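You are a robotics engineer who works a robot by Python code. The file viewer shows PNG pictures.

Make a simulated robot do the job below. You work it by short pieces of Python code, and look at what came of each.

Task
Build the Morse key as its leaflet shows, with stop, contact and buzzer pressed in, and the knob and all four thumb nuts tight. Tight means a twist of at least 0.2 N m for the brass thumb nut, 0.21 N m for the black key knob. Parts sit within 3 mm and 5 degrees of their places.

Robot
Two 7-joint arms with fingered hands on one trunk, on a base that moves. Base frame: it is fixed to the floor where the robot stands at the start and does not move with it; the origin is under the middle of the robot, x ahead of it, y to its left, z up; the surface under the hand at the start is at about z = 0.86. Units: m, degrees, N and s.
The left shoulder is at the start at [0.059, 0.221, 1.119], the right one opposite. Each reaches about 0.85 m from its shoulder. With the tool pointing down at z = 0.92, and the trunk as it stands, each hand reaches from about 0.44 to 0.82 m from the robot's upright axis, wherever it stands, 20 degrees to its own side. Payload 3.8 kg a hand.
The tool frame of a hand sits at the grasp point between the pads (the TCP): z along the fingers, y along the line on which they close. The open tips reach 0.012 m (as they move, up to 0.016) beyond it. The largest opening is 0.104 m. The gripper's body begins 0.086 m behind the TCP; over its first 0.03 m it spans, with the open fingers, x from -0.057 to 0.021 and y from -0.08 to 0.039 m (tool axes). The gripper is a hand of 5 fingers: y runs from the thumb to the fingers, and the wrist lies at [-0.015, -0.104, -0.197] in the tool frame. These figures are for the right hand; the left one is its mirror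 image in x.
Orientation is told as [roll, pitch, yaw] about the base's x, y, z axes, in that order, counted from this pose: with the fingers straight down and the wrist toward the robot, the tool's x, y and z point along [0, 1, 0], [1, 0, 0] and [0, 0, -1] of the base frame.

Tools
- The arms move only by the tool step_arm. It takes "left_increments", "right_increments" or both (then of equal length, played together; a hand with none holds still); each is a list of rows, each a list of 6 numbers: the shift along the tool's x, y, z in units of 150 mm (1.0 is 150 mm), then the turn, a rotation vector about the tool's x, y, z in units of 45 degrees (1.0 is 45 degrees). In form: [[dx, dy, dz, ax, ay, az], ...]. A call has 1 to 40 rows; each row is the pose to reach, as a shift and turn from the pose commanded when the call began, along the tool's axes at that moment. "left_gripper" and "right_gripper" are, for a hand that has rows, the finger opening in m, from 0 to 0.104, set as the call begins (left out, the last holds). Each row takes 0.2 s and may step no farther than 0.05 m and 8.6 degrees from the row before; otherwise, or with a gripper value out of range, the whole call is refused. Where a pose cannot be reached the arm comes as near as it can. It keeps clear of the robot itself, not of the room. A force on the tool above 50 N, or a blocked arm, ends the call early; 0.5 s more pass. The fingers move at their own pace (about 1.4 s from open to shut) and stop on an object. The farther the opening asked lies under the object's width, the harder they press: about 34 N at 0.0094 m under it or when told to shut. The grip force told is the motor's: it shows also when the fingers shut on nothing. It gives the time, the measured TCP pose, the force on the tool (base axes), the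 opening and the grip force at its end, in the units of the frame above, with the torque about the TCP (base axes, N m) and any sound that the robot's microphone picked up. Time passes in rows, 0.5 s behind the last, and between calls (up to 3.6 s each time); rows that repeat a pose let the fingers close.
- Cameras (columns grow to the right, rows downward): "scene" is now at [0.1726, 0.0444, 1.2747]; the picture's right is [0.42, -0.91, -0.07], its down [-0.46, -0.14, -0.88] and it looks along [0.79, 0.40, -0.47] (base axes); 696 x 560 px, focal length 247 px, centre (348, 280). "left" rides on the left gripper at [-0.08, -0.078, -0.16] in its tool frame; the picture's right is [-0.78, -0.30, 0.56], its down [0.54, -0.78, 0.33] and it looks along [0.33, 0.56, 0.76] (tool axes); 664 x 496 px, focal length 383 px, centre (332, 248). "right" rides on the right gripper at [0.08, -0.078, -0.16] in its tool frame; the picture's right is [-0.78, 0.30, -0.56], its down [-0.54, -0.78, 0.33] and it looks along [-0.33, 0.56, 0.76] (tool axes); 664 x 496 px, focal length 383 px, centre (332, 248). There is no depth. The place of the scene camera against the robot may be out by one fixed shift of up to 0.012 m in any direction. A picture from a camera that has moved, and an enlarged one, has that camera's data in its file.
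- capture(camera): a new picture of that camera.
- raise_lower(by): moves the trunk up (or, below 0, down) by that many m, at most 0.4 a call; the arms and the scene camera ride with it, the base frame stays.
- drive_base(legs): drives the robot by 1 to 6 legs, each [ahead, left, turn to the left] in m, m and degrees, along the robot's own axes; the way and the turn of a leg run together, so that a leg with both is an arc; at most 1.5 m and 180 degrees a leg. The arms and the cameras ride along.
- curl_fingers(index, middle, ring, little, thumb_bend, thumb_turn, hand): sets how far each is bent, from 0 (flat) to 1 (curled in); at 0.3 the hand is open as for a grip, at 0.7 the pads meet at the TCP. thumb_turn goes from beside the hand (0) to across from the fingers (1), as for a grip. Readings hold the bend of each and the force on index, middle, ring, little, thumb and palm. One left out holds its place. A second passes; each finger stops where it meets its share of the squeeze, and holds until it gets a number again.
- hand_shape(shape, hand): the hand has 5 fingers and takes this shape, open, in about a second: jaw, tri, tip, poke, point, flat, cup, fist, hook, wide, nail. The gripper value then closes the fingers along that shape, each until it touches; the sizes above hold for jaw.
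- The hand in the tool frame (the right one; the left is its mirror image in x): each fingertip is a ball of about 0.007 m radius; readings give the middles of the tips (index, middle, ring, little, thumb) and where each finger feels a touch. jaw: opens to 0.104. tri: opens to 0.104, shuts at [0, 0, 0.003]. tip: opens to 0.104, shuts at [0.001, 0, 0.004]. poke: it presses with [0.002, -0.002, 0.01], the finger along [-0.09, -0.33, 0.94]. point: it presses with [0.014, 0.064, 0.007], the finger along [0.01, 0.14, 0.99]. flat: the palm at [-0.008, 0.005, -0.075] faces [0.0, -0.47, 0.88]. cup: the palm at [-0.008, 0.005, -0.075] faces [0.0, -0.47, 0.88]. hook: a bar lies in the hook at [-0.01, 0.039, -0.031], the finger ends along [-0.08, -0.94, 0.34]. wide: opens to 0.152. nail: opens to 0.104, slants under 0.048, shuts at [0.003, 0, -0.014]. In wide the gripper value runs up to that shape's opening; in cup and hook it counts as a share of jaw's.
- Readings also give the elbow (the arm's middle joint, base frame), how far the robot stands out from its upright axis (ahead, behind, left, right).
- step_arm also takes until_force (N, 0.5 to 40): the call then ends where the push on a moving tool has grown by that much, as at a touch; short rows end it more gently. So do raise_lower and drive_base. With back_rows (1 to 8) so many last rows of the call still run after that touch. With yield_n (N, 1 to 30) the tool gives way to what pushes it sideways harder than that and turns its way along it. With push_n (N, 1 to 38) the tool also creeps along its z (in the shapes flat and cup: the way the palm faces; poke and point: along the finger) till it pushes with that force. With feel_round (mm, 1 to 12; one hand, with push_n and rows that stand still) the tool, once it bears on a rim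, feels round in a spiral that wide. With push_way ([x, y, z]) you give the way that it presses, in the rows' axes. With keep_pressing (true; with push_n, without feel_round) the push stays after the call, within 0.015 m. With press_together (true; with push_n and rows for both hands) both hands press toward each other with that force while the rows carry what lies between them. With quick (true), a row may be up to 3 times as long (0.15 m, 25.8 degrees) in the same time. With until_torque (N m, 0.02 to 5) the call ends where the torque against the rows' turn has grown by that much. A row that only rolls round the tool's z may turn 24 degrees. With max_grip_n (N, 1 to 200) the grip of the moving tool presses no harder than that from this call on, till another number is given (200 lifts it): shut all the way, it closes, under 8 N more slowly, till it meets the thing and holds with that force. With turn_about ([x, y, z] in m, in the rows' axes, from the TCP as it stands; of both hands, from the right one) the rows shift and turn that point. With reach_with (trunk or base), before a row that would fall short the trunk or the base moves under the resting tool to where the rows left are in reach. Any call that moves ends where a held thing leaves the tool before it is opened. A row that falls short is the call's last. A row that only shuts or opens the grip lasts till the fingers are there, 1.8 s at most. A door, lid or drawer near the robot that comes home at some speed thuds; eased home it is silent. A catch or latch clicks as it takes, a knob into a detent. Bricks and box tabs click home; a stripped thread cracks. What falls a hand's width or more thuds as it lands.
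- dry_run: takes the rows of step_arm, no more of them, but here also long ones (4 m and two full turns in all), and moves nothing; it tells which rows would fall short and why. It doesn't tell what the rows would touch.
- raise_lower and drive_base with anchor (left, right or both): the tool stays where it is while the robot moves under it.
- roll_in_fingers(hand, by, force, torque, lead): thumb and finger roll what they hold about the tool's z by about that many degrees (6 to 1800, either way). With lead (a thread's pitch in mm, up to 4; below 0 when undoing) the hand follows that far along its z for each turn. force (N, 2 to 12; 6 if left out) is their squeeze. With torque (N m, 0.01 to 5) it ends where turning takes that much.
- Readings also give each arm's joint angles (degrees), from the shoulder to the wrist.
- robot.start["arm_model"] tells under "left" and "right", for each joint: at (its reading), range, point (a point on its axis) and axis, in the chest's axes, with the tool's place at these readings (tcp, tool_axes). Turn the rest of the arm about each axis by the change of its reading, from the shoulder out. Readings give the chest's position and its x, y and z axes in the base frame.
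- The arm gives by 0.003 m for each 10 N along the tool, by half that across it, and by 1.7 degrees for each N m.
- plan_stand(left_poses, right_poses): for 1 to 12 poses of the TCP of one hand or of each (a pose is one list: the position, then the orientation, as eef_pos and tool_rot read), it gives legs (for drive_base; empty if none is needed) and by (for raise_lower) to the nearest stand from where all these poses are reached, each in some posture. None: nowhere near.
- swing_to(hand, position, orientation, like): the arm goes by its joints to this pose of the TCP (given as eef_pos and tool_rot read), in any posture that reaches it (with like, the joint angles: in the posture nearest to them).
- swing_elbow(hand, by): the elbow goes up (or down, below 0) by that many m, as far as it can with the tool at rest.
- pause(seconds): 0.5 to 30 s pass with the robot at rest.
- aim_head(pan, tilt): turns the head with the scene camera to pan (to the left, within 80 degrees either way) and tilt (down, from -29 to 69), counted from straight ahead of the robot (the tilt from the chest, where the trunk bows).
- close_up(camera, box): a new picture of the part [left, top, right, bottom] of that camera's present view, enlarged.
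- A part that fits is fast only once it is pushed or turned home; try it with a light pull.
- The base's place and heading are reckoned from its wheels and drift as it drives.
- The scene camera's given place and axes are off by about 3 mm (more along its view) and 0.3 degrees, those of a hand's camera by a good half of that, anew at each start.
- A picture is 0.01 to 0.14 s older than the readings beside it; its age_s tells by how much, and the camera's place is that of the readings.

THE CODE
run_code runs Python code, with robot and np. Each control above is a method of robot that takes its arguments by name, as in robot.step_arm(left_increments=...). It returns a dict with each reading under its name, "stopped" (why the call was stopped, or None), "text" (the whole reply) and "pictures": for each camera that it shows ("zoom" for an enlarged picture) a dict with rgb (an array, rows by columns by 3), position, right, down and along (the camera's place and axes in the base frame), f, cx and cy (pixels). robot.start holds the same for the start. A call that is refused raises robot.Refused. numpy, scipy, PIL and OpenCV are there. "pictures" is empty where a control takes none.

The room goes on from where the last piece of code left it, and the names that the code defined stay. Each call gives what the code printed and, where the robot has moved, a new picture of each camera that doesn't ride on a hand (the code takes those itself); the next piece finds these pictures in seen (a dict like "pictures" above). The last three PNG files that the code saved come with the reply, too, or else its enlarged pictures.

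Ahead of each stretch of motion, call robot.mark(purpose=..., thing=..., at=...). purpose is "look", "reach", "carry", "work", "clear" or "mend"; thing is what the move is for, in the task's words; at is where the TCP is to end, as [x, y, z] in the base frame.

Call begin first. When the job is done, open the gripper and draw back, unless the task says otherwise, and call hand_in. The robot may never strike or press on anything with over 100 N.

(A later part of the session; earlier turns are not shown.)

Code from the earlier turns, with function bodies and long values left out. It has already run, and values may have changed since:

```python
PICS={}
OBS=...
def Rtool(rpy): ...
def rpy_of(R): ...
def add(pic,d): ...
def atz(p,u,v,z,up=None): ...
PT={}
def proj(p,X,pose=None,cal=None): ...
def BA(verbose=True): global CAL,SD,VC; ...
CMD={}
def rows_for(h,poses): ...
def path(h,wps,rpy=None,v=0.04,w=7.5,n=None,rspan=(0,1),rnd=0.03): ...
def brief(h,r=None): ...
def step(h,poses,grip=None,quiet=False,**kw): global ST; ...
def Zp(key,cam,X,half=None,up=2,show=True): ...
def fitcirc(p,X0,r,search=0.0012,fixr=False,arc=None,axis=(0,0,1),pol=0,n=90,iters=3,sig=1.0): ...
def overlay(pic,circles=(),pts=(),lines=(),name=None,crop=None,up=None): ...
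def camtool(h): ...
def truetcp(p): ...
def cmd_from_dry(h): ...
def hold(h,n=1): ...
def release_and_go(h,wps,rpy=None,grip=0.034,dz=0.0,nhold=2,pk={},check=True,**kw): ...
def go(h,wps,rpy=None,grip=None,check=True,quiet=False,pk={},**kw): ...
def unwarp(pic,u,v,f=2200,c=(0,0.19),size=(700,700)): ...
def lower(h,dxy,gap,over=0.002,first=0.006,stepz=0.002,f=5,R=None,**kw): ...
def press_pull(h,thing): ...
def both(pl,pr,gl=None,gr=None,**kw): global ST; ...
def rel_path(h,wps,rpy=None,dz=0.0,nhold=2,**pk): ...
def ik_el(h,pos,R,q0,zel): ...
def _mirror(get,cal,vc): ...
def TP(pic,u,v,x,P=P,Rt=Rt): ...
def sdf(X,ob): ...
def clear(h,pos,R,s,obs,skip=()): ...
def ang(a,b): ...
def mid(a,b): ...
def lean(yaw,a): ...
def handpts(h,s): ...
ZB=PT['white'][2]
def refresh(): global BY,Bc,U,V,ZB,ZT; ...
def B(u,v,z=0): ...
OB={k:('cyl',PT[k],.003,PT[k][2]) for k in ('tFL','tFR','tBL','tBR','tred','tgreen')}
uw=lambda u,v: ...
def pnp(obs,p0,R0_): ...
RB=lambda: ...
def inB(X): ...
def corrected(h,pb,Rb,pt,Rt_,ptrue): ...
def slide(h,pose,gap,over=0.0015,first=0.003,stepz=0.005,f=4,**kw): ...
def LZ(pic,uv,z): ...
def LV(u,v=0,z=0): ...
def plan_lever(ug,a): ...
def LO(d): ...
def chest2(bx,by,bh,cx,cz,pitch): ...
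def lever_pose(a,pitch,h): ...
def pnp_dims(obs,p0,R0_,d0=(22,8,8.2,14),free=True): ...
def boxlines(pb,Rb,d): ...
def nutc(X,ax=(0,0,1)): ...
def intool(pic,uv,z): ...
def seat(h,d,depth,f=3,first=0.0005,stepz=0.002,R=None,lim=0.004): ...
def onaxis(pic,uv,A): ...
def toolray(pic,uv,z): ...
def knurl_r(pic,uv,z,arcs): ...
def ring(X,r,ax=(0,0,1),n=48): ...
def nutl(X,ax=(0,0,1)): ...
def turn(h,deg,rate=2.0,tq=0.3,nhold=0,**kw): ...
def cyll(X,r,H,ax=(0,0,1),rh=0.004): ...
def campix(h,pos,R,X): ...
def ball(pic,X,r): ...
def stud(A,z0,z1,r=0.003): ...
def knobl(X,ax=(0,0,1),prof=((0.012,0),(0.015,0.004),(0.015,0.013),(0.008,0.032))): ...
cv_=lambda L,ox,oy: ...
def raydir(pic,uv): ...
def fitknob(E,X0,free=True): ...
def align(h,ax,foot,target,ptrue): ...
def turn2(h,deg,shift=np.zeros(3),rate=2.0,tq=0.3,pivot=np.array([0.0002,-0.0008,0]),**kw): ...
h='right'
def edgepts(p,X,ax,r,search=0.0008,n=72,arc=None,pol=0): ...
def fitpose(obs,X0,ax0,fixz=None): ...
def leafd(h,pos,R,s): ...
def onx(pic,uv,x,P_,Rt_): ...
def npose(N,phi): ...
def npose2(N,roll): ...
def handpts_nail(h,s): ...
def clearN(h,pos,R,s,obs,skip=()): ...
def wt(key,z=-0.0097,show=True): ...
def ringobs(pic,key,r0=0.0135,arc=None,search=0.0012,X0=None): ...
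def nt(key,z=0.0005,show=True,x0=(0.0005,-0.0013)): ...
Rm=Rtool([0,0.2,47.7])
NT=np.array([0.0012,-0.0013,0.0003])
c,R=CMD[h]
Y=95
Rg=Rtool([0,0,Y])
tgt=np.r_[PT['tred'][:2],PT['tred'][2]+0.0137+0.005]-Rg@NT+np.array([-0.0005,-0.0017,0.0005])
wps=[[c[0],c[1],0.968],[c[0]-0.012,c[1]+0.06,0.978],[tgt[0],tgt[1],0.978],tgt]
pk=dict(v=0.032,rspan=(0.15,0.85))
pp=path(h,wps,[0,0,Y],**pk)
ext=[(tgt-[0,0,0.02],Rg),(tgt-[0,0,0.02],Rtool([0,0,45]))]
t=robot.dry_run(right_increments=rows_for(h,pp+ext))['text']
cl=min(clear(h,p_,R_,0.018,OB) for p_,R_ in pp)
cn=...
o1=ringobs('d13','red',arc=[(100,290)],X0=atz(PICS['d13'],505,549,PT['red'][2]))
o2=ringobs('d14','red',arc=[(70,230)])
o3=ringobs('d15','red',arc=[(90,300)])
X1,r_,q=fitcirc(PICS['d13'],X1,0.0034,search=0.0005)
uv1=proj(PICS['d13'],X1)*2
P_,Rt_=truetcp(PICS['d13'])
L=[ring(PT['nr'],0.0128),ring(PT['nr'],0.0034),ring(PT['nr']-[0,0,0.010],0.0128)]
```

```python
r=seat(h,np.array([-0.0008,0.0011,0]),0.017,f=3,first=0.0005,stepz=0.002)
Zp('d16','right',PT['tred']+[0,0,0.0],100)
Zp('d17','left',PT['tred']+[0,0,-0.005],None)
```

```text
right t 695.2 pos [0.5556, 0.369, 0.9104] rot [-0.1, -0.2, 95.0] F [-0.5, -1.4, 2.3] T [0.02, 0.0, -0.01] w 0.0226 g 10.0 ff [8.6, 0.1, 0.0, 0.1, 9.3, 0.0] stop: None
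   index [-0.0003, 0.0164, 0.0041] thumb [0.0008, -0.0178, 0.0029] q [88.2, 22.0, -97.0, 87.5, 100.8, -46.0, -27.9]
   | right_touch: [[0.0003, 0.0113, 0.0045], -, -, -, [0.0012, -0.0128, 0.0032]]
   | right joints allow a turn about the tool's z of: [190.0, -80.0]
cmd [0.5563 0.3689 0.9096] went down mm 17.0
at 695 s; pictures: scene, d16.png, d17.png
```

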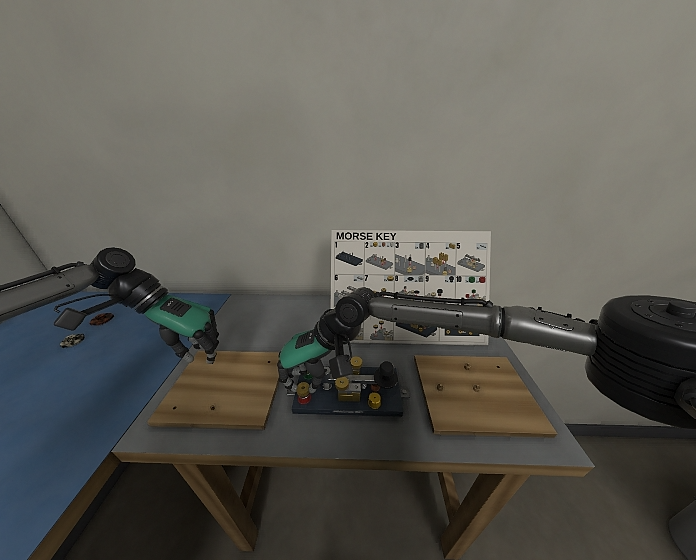

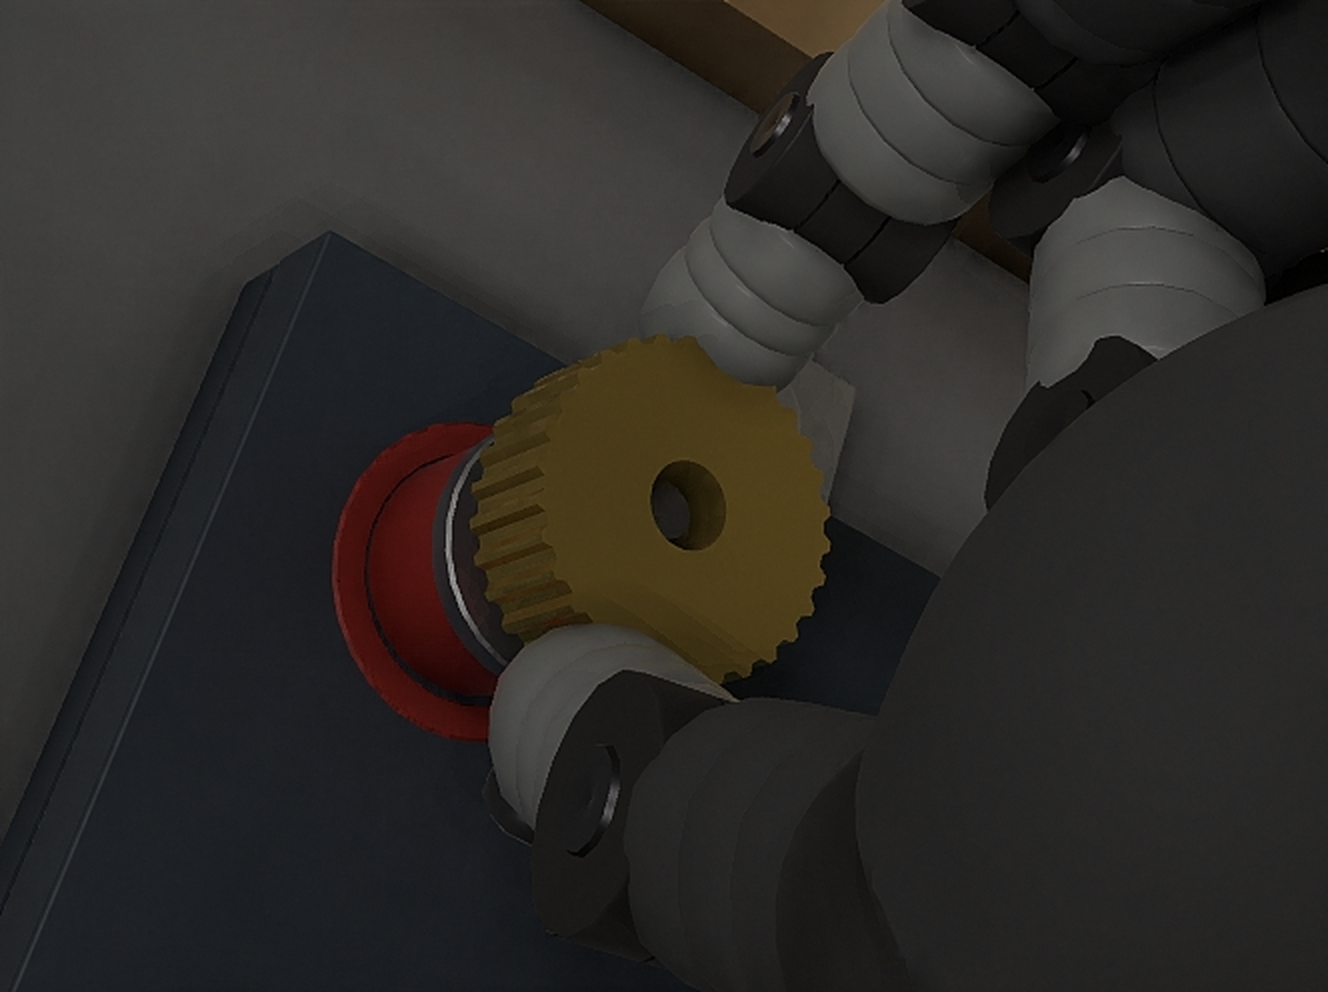

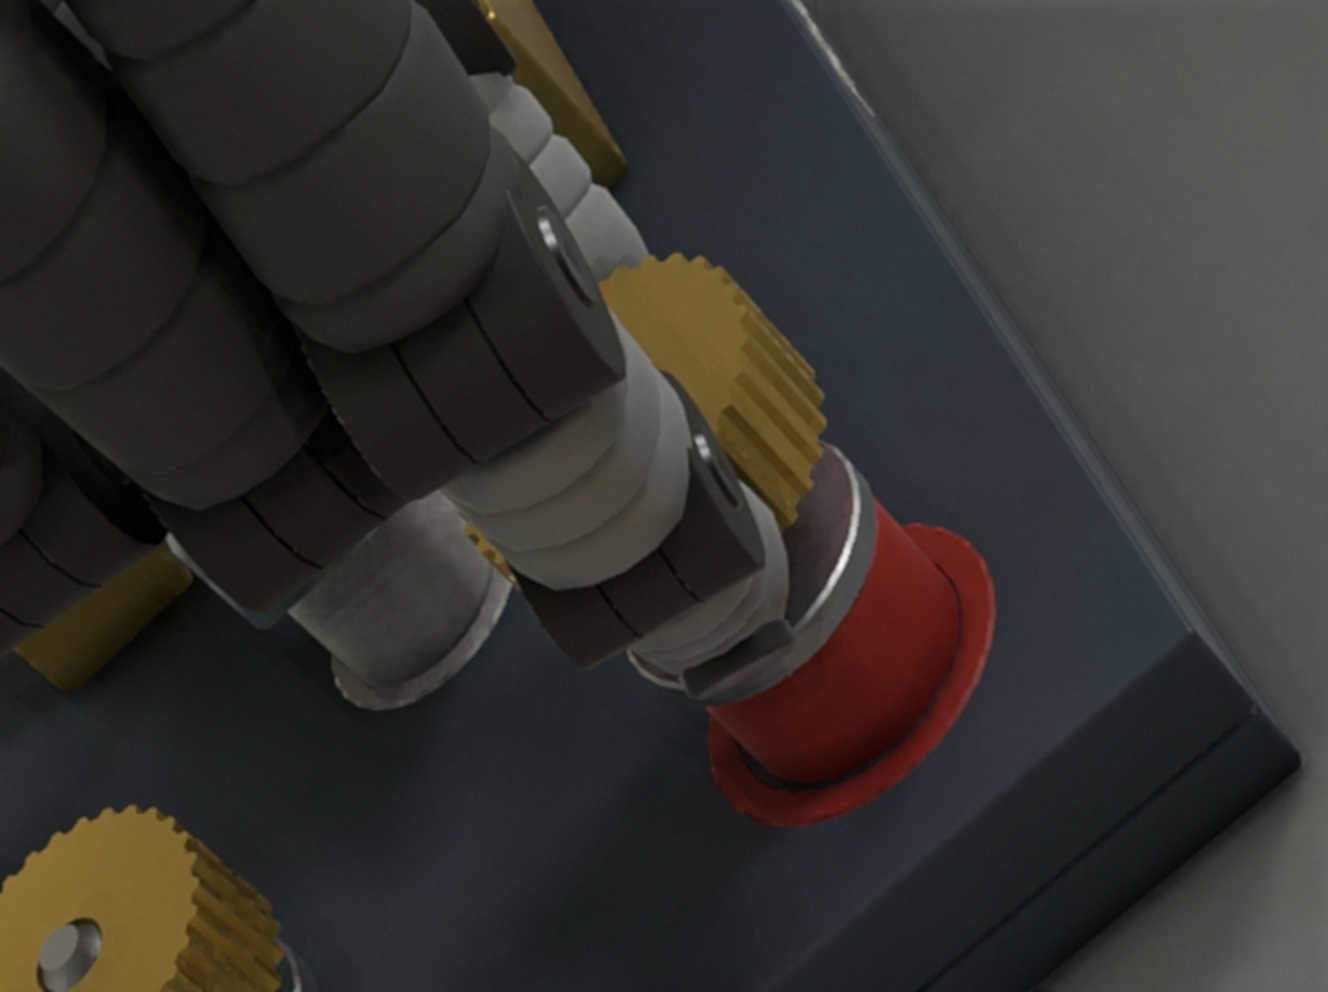

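```python
robot.mark(purpose='work',thing='thumb nut on the red post',at=list(map(float,np.r_[PT['tred'][:2],ZB+0.028])))
R=CMD[h][1]
r=robot.roll_in_fingers(hand='right',by=1500,lead=1.25,torque=0.06); ST=r; brief(h)
CMD[h]=(cmd_from_dry(h),R); print(CMD[h][0])
Zp('d18','right',PT['tred']+[0,0,0.0],100)
Zp('d19','left',PT['tred']+[0,0,-0.005],None)
Zp('d20','scene',PT['tred']+[0,0,-0.005],None)
```

```text
right t 746.8 pos [0.5565, 0.3695, 0.9052] rot [0.0, -0.1, 95.0] F [0.5, 0.4, 0.0] T [0.01, 0.0, 0.01] w 0.0307 g 0.1 ff [0.1, 0.0, 0.0, 0.0, 0.0, 0.0] stop: the twist at the wrist rose to the torque asked for
   index [0.0, 0.0223, 0.0044] thumb [0.0006, -0.0239, 0.004] q [87.7, 21.9, -97.2, 87.3, 100.5, -45.6, -28.0]
   | fingers rolled: 1167.0
   | strokes: 26
[0.556  0.369  0.9052]
at 747 s; pictures: scene, d18.png, d19.png, d20.png
```

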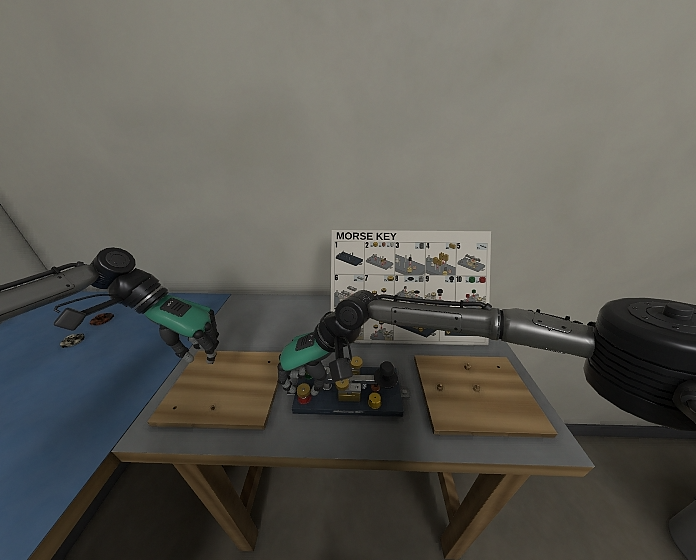

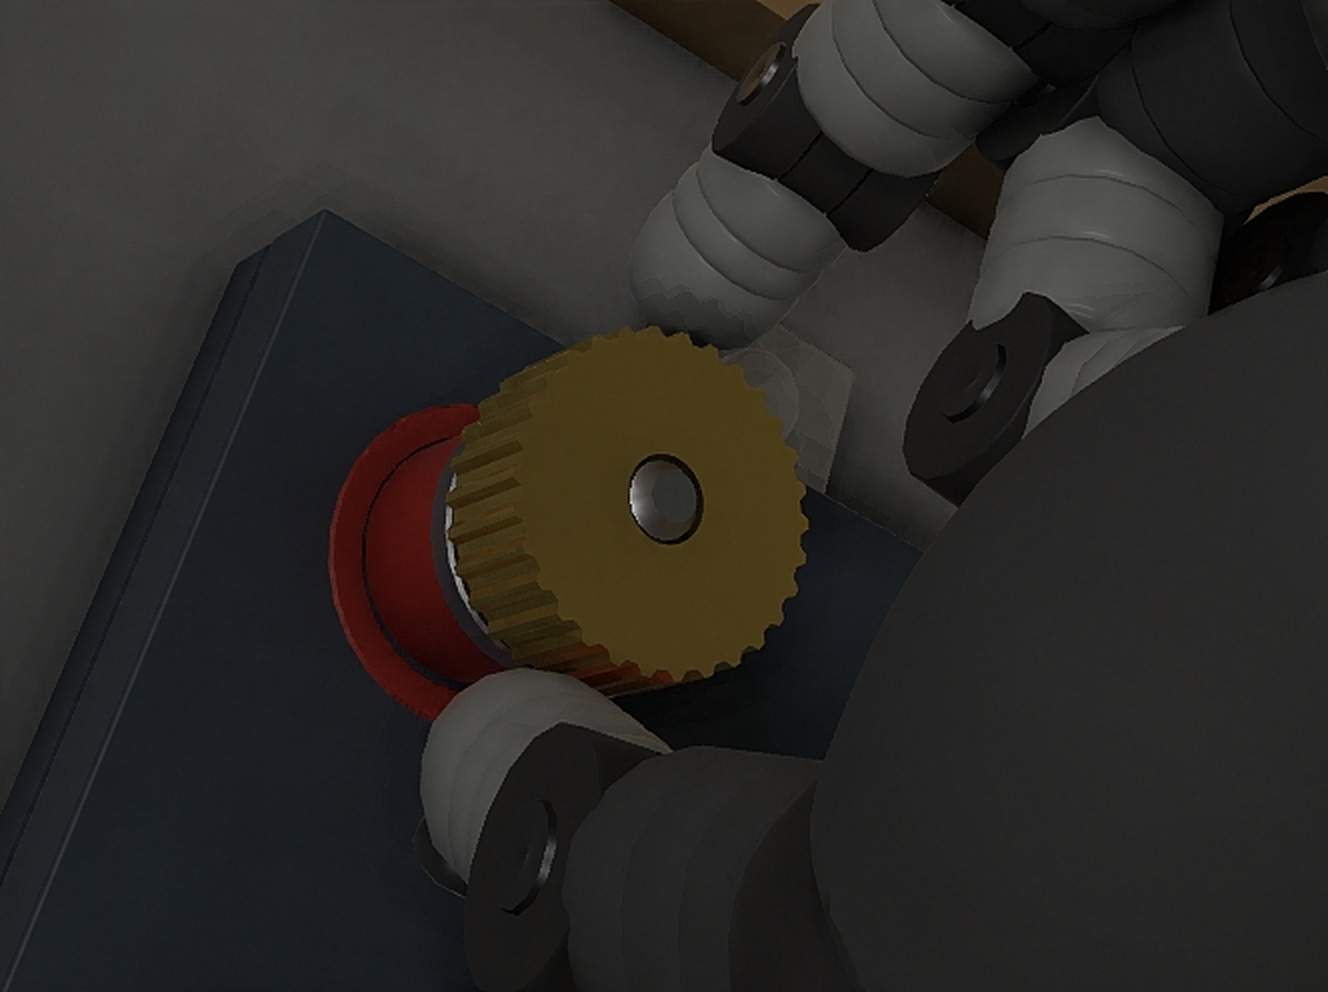

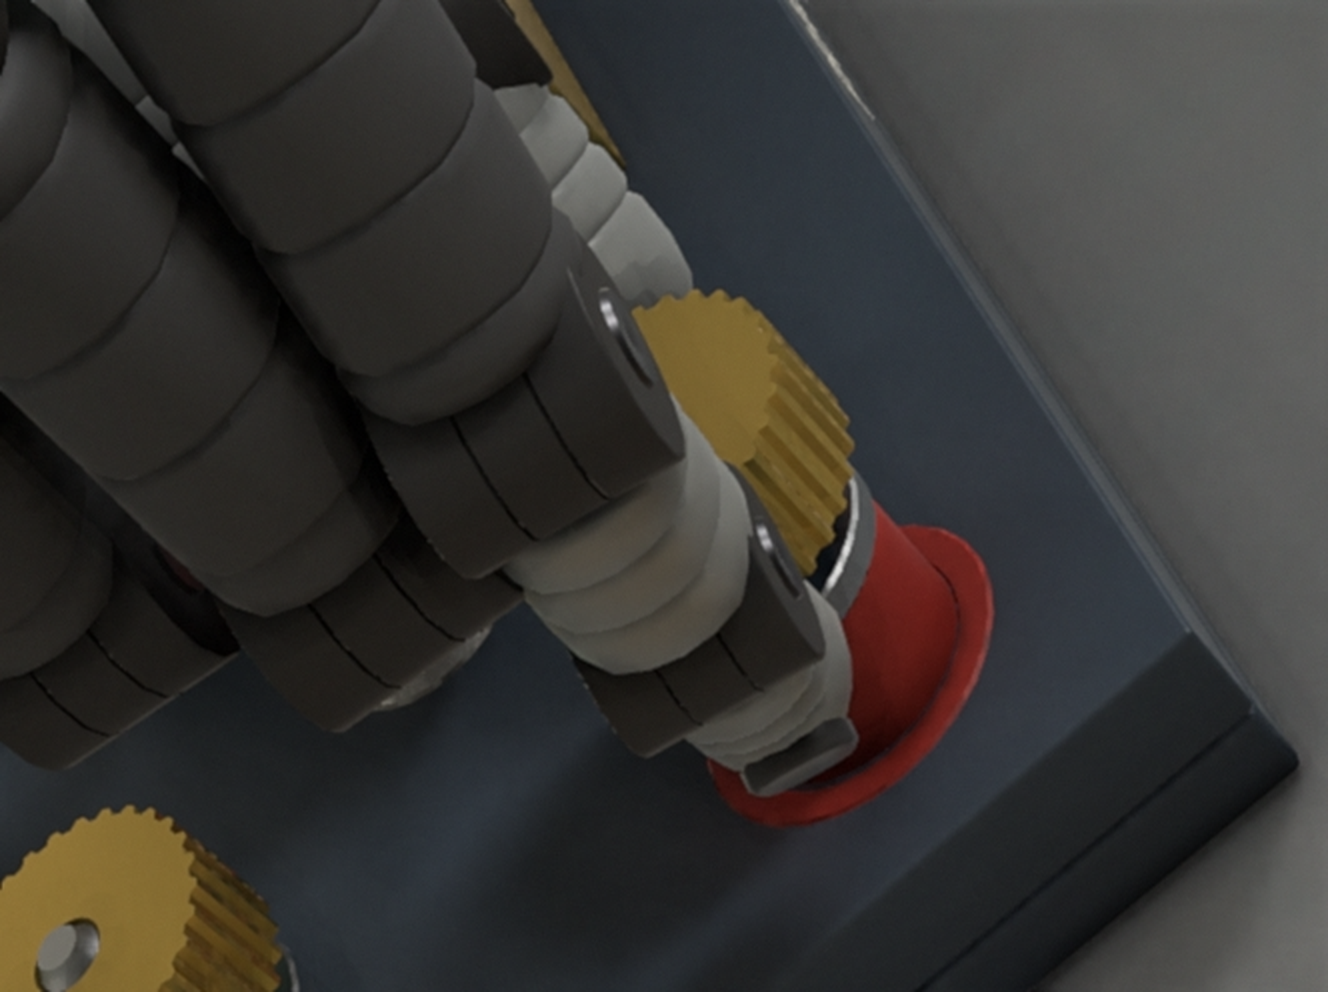

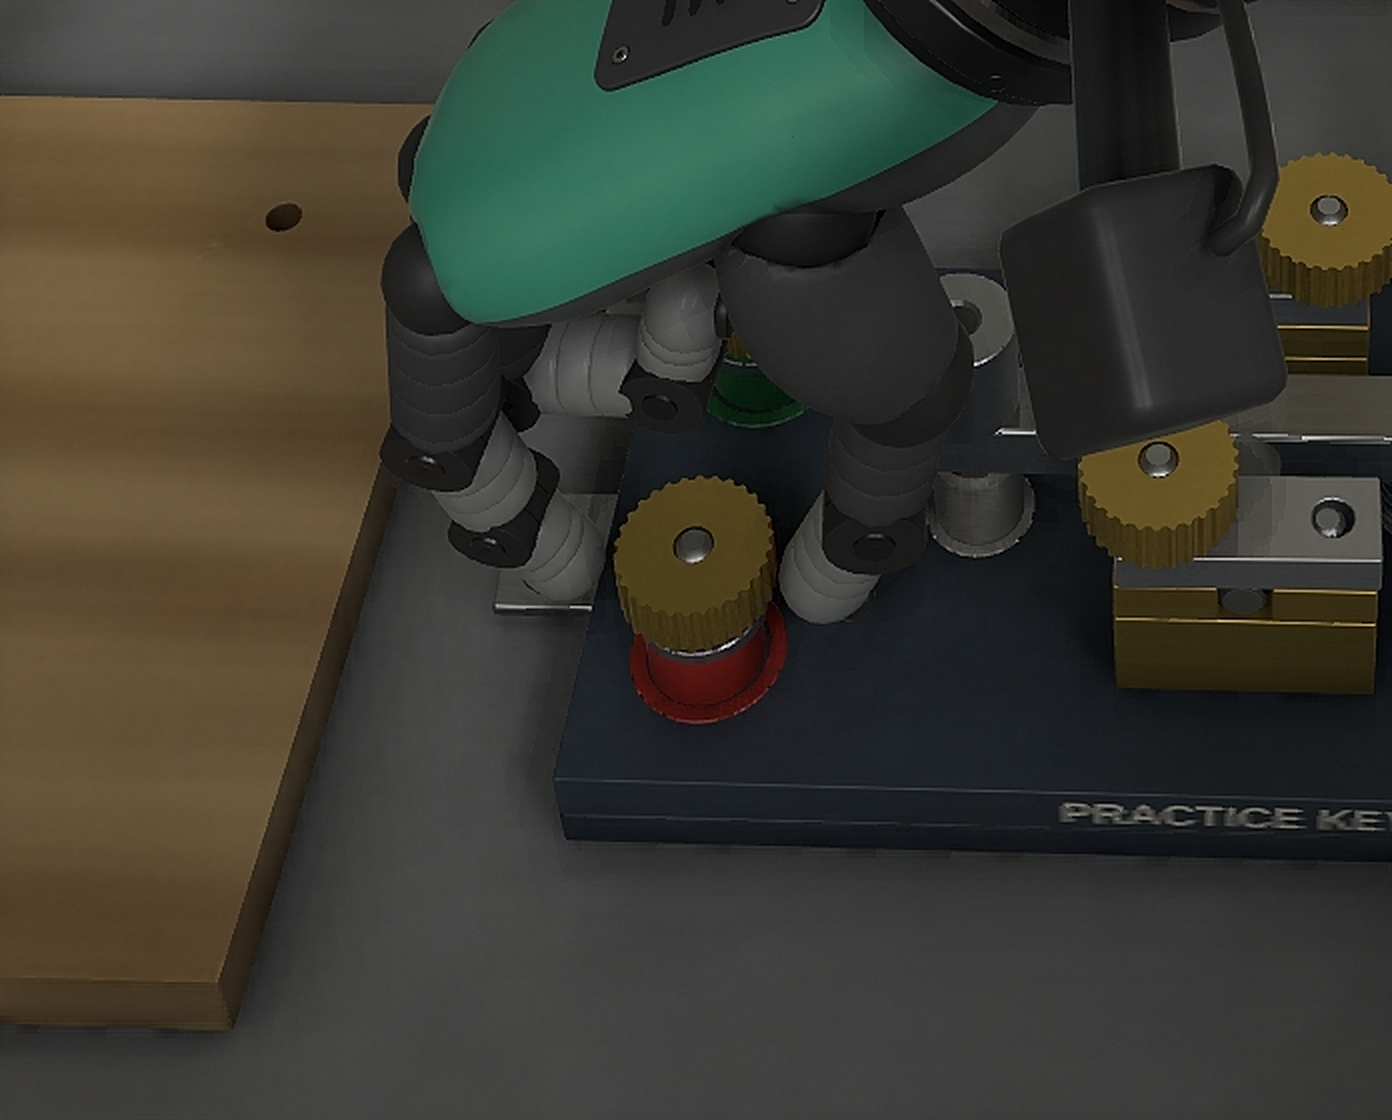

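```python
o1=ringobs('d18','red',arc=[(100,270)],X0=atz(PICS['d18'],476,568,PT['red'][2])); o3=ringobs('d20','red',arc=[(90,280)])
add('d18',{'red':o1,'cFL':(325,209),'tred':(675,496)}); add('d20',{'red':o3,'cFL':(555,778)})
OBS.pop('nr',None); PT['nr2']=np.r_[PT['tred'][:2],ZB+0.0286]; add('d18',{'nr2':(666,498)}); add('d20',{'nr2':(693,545)})
BA(False); refresh()
P_,Rt_=truetcp(PICS['d18']); e=Rt_.T@(PT['nr2']-P_); print(inB(PT['nr2']),'in tool',e,'tcp-cmd',P_-CMD[h][0])
Xa,res=onaxis('d18',(666,498),PT['tred']); ea=Rt_.T@(Xa-P_); print(inB(Xa),res,ea)
c,R=CMD[h]; d=R@(ea-np.array([0.0005,-0.0011,-0.0028])); print(d)
print([clear(h,c+d,Rtool([0,0,y]),0.017,OB,('rcol','tred','rwash','board')) for y in (95,80,65,55,45,35)])
if np.linalg.norm(d)<0.0035:
    r=step(h,[(c+d*0.6,R),(c+d,R)],quiet=True)
    e=nt('d21',z=-0.0028,show=False)
    r=step(h,hold(h),grip=0.004,max_grip_n=30)
    e=nt('d22',z=-0.0028)
```

```text
d18 red [0.81 0.33 0.  ] 13.5 0.88
d20 red [-0.03  0.    0.  ] 13.5 0.85
[-92.21 -28.76  28.09] in tool [ 0.0006 -0.0019 -0.0014] tcp-cmd [ 0.001   0.0013 -0.001 ]
[-91.92 -28.91  28.46] [0.2656 1.6692] [ 0.0008 -0.0022 -0.0018]
[-0.0002 -0.0011 -0.001 ]
[(np.float64(14.4), 'weight'), (np.float64(18.5), 'weight'), (np.float64(12.0), 'weight'), (np.float64(9.8), 'weight'), (np.float64(9.3), 'weight'), (np.float64(9.5), 'weight')]
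d21 hole in tool [ 0.71 -1.07 -2.8 ] 3.29 0.87 uv [695.  479.6]
right t 748.8 pos [0.5565, 0.367, 0.9044] rot [-0.1, -0.2, 94.9] F [-0.1, -0.1, -0.7] T [0.04, 0.05, 0.0] w 0.0161 g 30.3 ff [27.8, 0.1, 0.1, 0.0, 27.3, 0.0] stop: None
   index [0.0003, 0.0164, 0.0041] thumb [0.0001, -0.0164, 0.0027] q [87.6, 22.1, -97.2, 87.5, 100.4, -45.5, -28.0]
   | left_mean force: [0.02, -0.16, 0.1]
   | right_mean force: [0.52, 0.28, 0.13]
   | right_touch: [[-0.0003, 0.0128, 0.0034], -, -, -, [-0.0001, -0.012, 0.0031]]
   | right joints allow a turn about the tool's z of: [180.0, -80.0]
d22 hole in tool [ 0.97 -0.98 -2.8 ] 3.27 0.81 uv [691.6 474.7]
at 749 s; pictures: scene, d22.png
```

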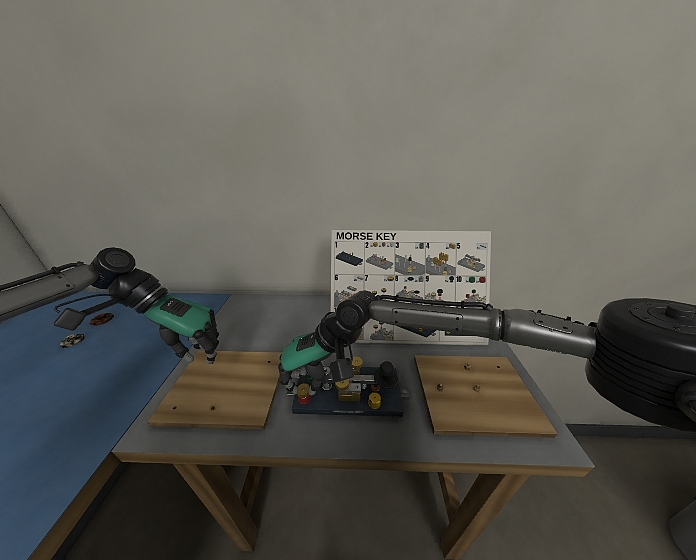

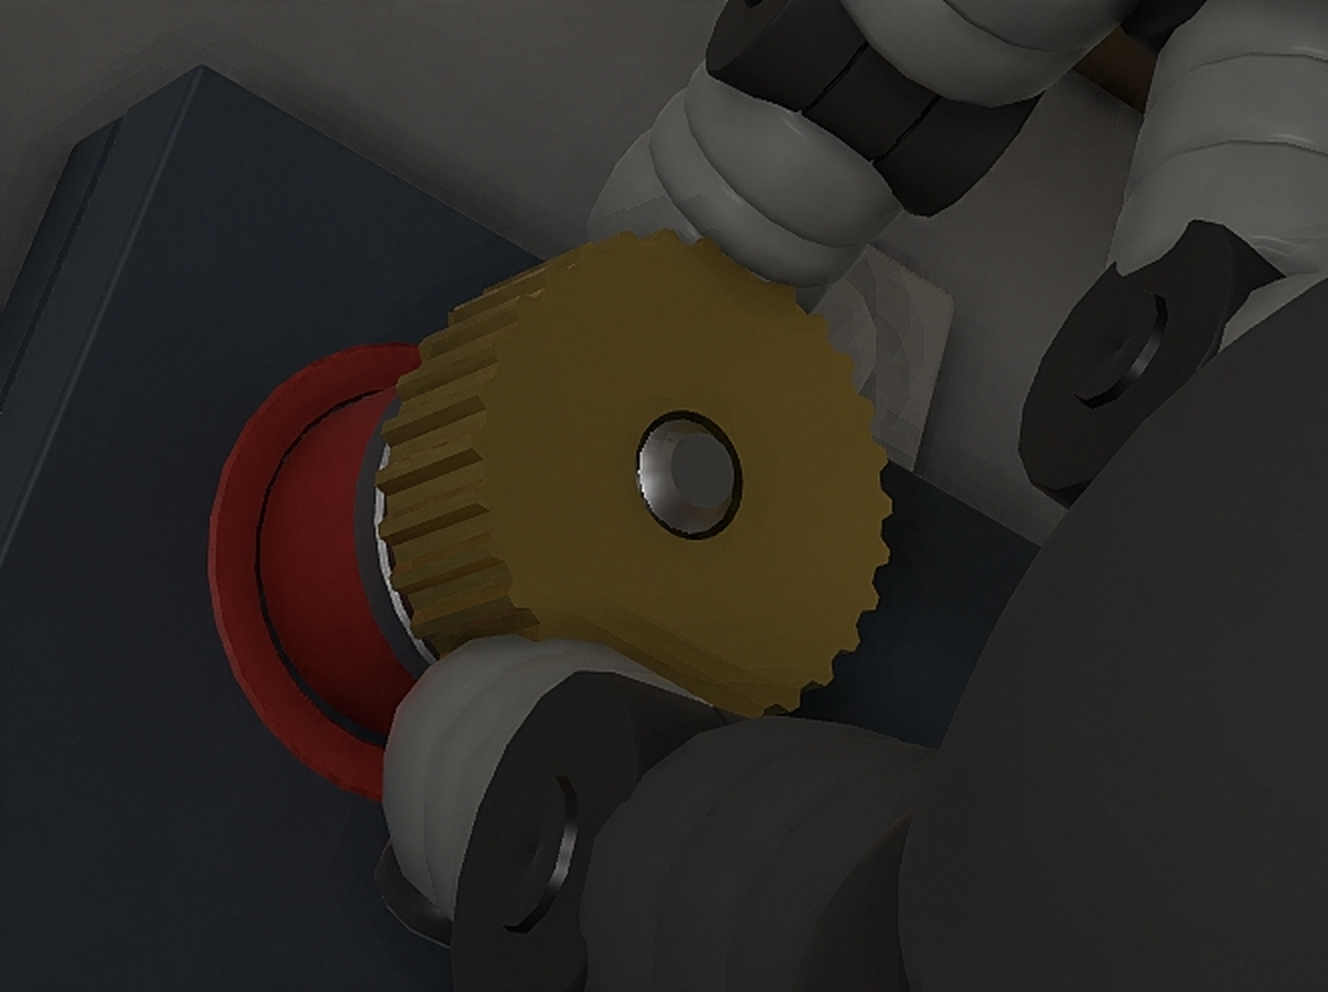

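```python
r=turn2(h,20,rate=3.0,tq=0.26,pivot=np.array([0.0003,-0.0005,0]))
e=nt('d23',z=-0.0028)
```

```text
right t 750.6 pos [0.5555, 0.3669, 0.905] rot [0.1, -0.2, 75.4] F [-1.1, -1.0, -0.5] T [0.09, -0.03, 0.16] w 0.015 g 29.7 ff [28.0, 0.1, 0.0, 0.0, 28.8, 0.0] stop: None
   index [0.0001, 0.0163, 0.0039] thumb [-0.0035, -0.0154, 0.0024] q [92.5, 23.6, -104.1, 96.0, 80.1, -38.4, 10.0]
   | right_touch: [[0.0008, 0.0128, 0.0039], -, -, -, [-0.0027, -0.0119, 0.0023]]
   | right joints allow a turn about the tool's z of: [160.0, -100.0]
d23 hole in tool [-0.23 -0.87 -2.8 ] 3.29 0.83 uv [689.4 440.1]
at 751 s; pictures: scene, d23.png
```

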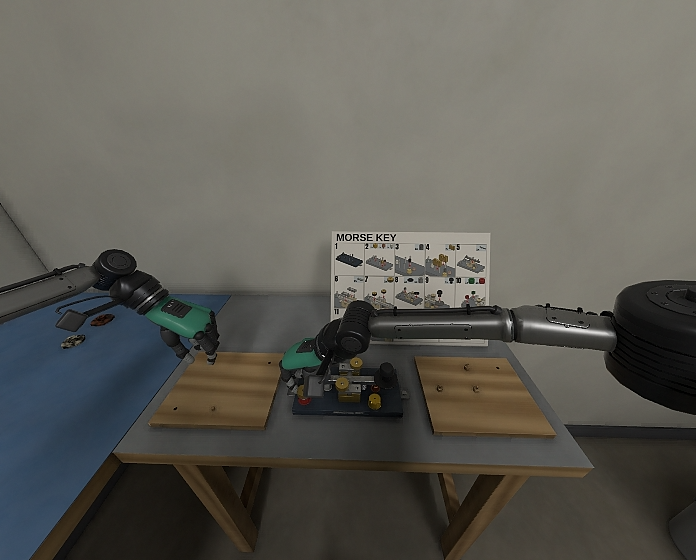

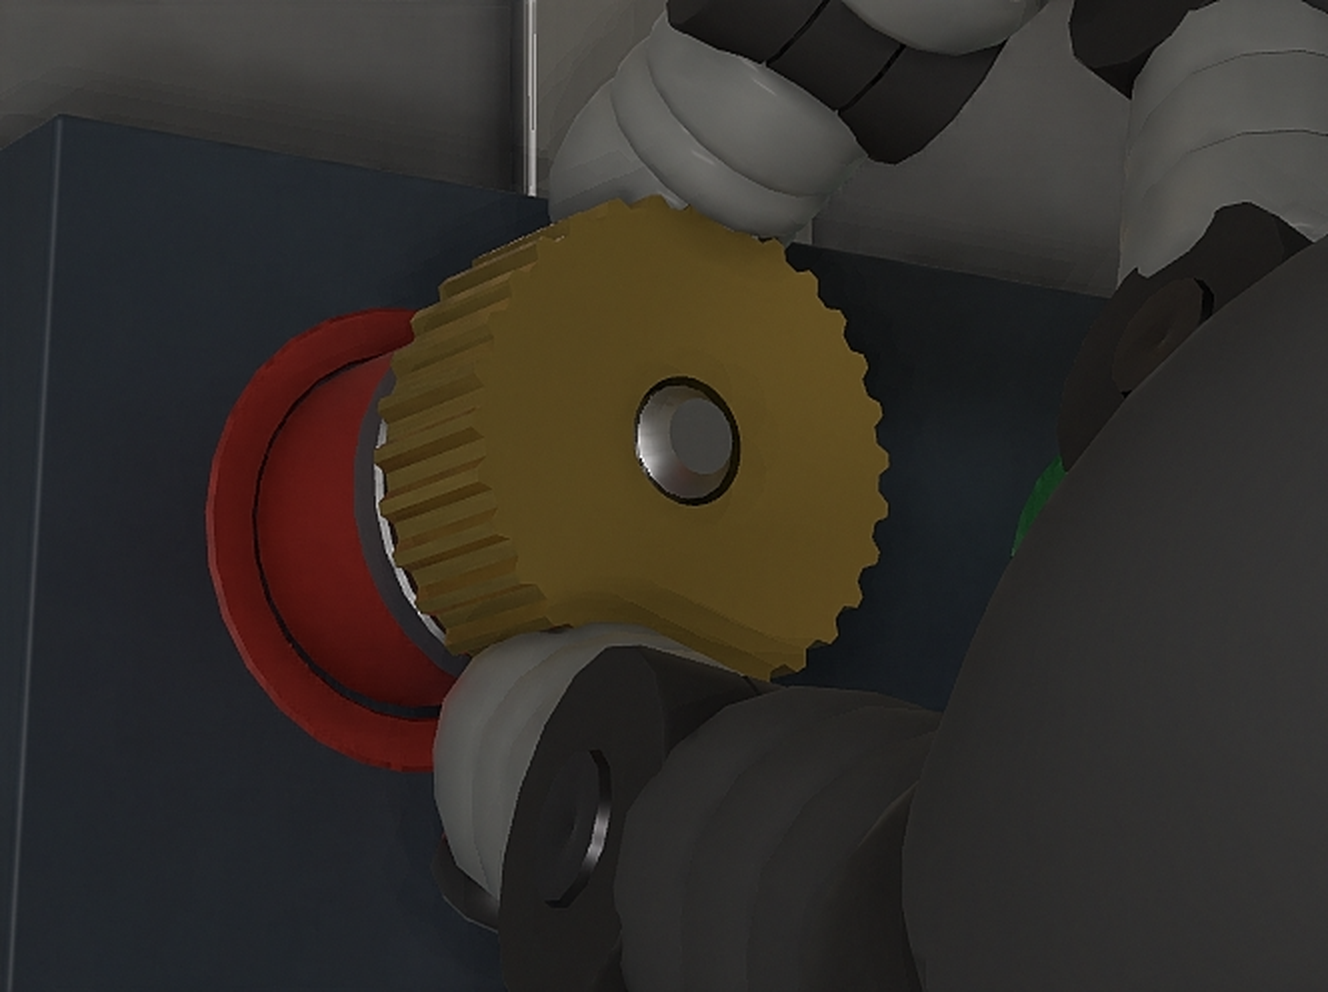

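```python
R=CMD[h][1]
r=turn2(h,18,shift=R@np.array([0.0013,0,0]),rate=2.0,tq=0.09,pivot=np.array([-0.0008,-0.0005,0]))
e=nt('d24',z=-0.0028,x0=(-0.001,-0.001)); print(rpy_of(CMD[h][1]))
```

```text
right t 752.8 pos [0.5564, 0.3677, 0.9043] rot [0.0, 0.1, 62.8] F [-0.6, -1.0, -0.5] T [0.02, 0.03, 0.21] w 0.0151 g 30.4 ff [28.6, 0.0, 0.1, 0.0, 29.7, 0.0] stop: stopped in row 7 (right hand): the torque grew by the amount asked; the commanded pose is now the measured one
   index [-0.0003, 0.016, 0.0044] thumb [0.0, -0.0166, 0.0032] q [94.2, 23.0, -105.5, 99.8, 66.0, -41.8, 34.4]
   | right_touch: [[-0.0003, 0.0133, 0.0036], -, -, -, [0.0002, -0.0121, 0.003]]
   | right joints allow a turn about the tool's z of: [150.0, -120.0]
   | stopped in row 7 (right hand): the torque grew by the amount asked; the commanded pose is now the measured one
d24 hole in tool [ 1.09 -1.3  -2.8 ] 3.35 0.71 uv [626.4 441. ]
[ 0.   0.  62.8]
at 753 s; pictures: scene, d24.png
```

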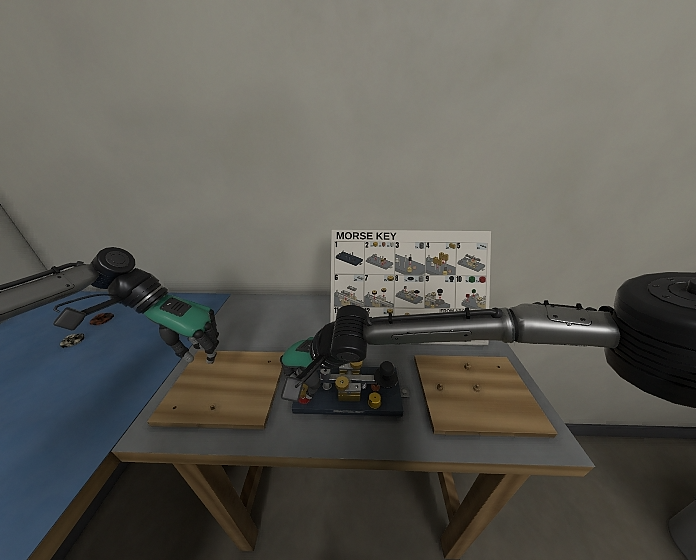

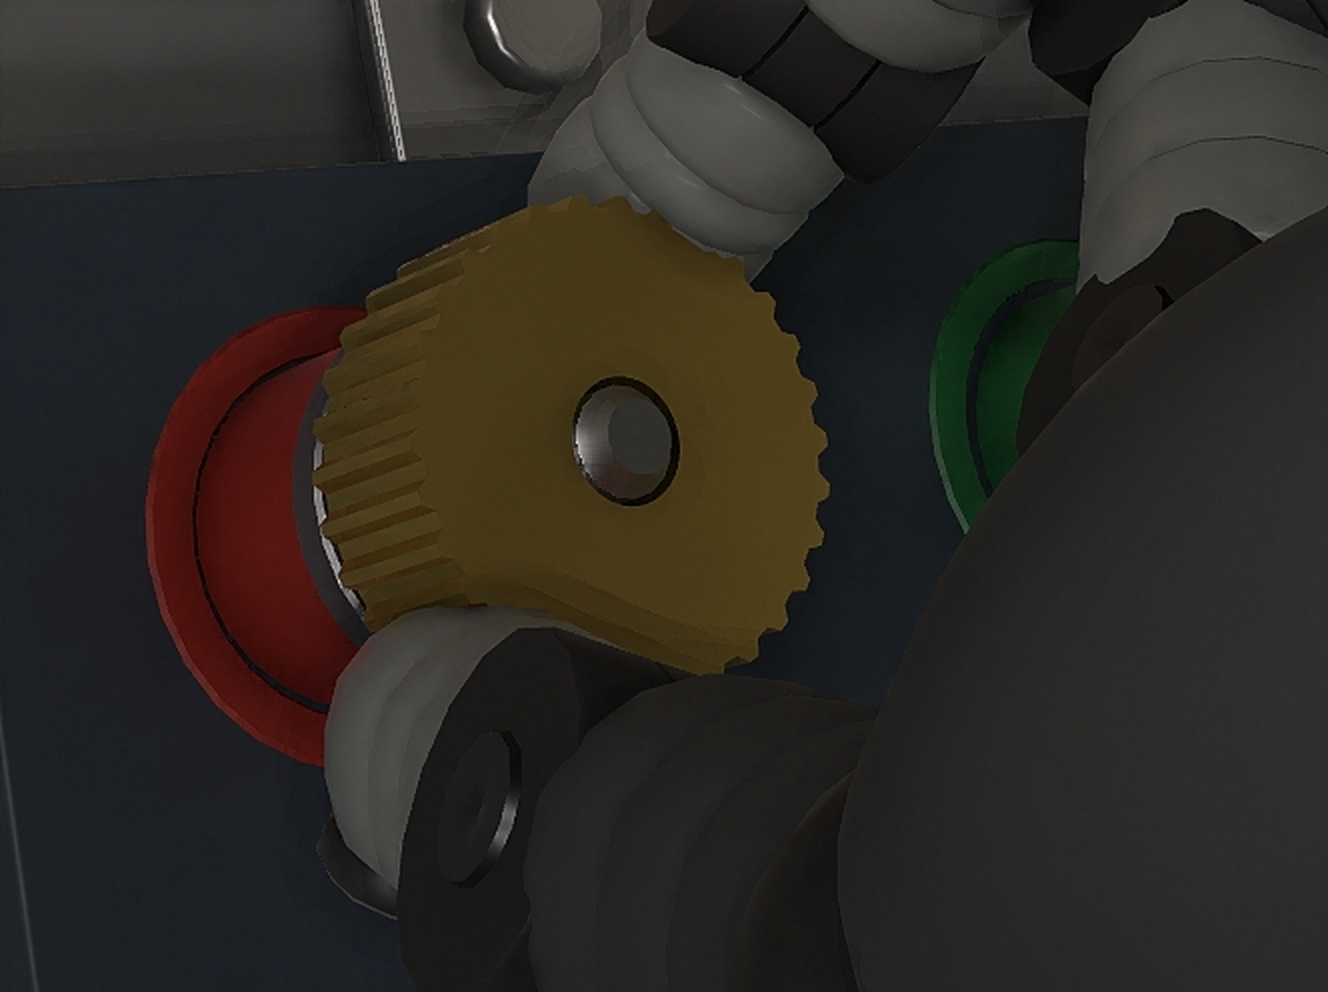

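```python
R=CMD[h][1]
r=turn2(h,12,rate=2.0,tq=0.075,pivot=np.array([0.0002,-0.0005,0]))
e=nt('d25',z=-0.0028,x0=(0.0,-0.001)); print(rpy_of(CMD[h][1]))
```

```text
right t 755.0 pos [0.5563, 0.3677, 0.9042] rot [0.1, 0.1, 51.6] F [0.4, -0.6, 0.6] T [0.02, 0.04, 0.28] w 0.0151 g 30.2 ff [30.1, 0.0, 0.0, 0.1, 30.9, 0.1] stop: stopped in row 6 (right hand): the torque grew by the amount asked; the commanded pose is now the measured one
   index [-0.0003, 0.016, 0.0044] thumb [0.0, -0.0166, 0.0032] q [92.9, 22.2, -104.2, 102.1, 55.7, -49.0, 52.0]
   | right_touch: [[0.0, 0.013, 0.004], -, -, -, [-0.0002, -0.0119, 0.0031]]
   | right joints allow a turn about the tool's z of: [140.0, -130.0]
   | stopped in row 6 (right hand): the torque grew by the amount asked; the commanded pose is now the measured one
d25 hole in tool [ 0.98 -1.22 -2.8 ] 3.36 0.61 uv [665.6 463.1]
[ 0.   0.  51.6]
at 755 s; pictures: scene, d25.png
```

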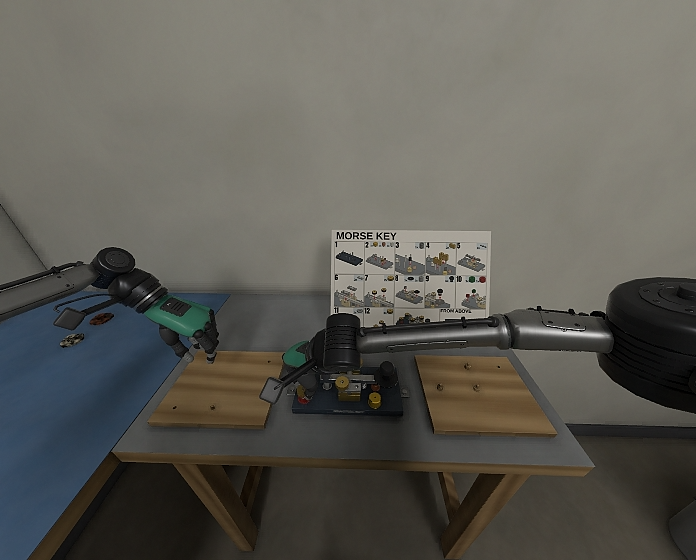

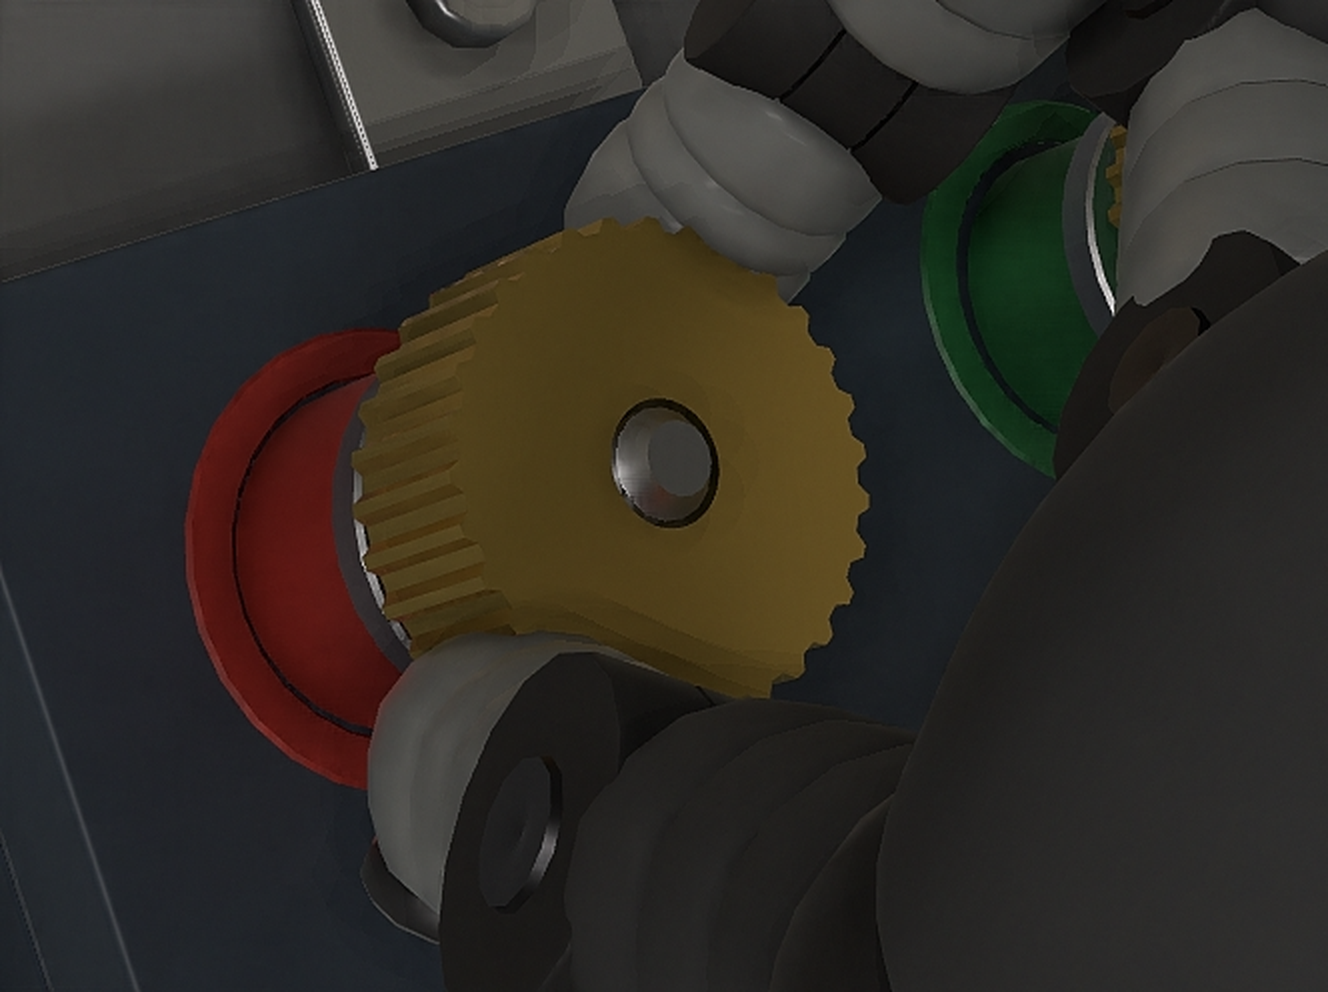

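```python
OB['rnut']=('cyl',PT['red'].copy(),0.013,ZB+0.0286)
c,R=CMD[h]; park=np.array([0.585,0.03,0.975])
wps=[[c[0],c[1],0.985],park]
pp=rel_path(h,wps,[0,0,45],nhold=3,v=0.04,rspan=(0.3,1))
print(len(pp),min(clear(h,p_,R_,0.024,OB,('rnut','rwash','rcol','tred','board')) for p_,R_ in pp))
t=robot.dry_run(right_increments=rows_for(h,pp))['text']; print(t[:30])
if t.startswith('every row'):
    robot.mark(purpose='clear',thing='finished Morse key',at=list(map(float,park)))
    r=step(h,pp,grip=0.033)
    Zp('d26','scene',B(0,0,20),None); Zp('d27','left',B(-40,0,25),130); Zp('d28','right',B(40,0,25),150)
```

```text
18 (np.float64(9.4), 'weight')
every row is in reach
right fi
right t 759.8 pos [0.5804, 0.0292, 0.9759] rot [0.3, 0.0, 45.0] F [0.0, 0.2, 0.7] T [-0.03, 0.0, 0.03] w 0.0336 g 0.1 ff [0.0, 0.0, 0.1, 0.0, 0.0, 0.0] stop: None
   index [0.0002, 0.0237, 0.0042] thumb [0.0007, -0.0248, 0.0027] q [100.0, 85.3, -100.5, 124.3, 85.2, -48.3, 3.8]
   | right joints allow a turn about the tool's z of: [150.0, -180.0]
at 760 s; pictures: scene, d26.png, d27.png, d28.png
```

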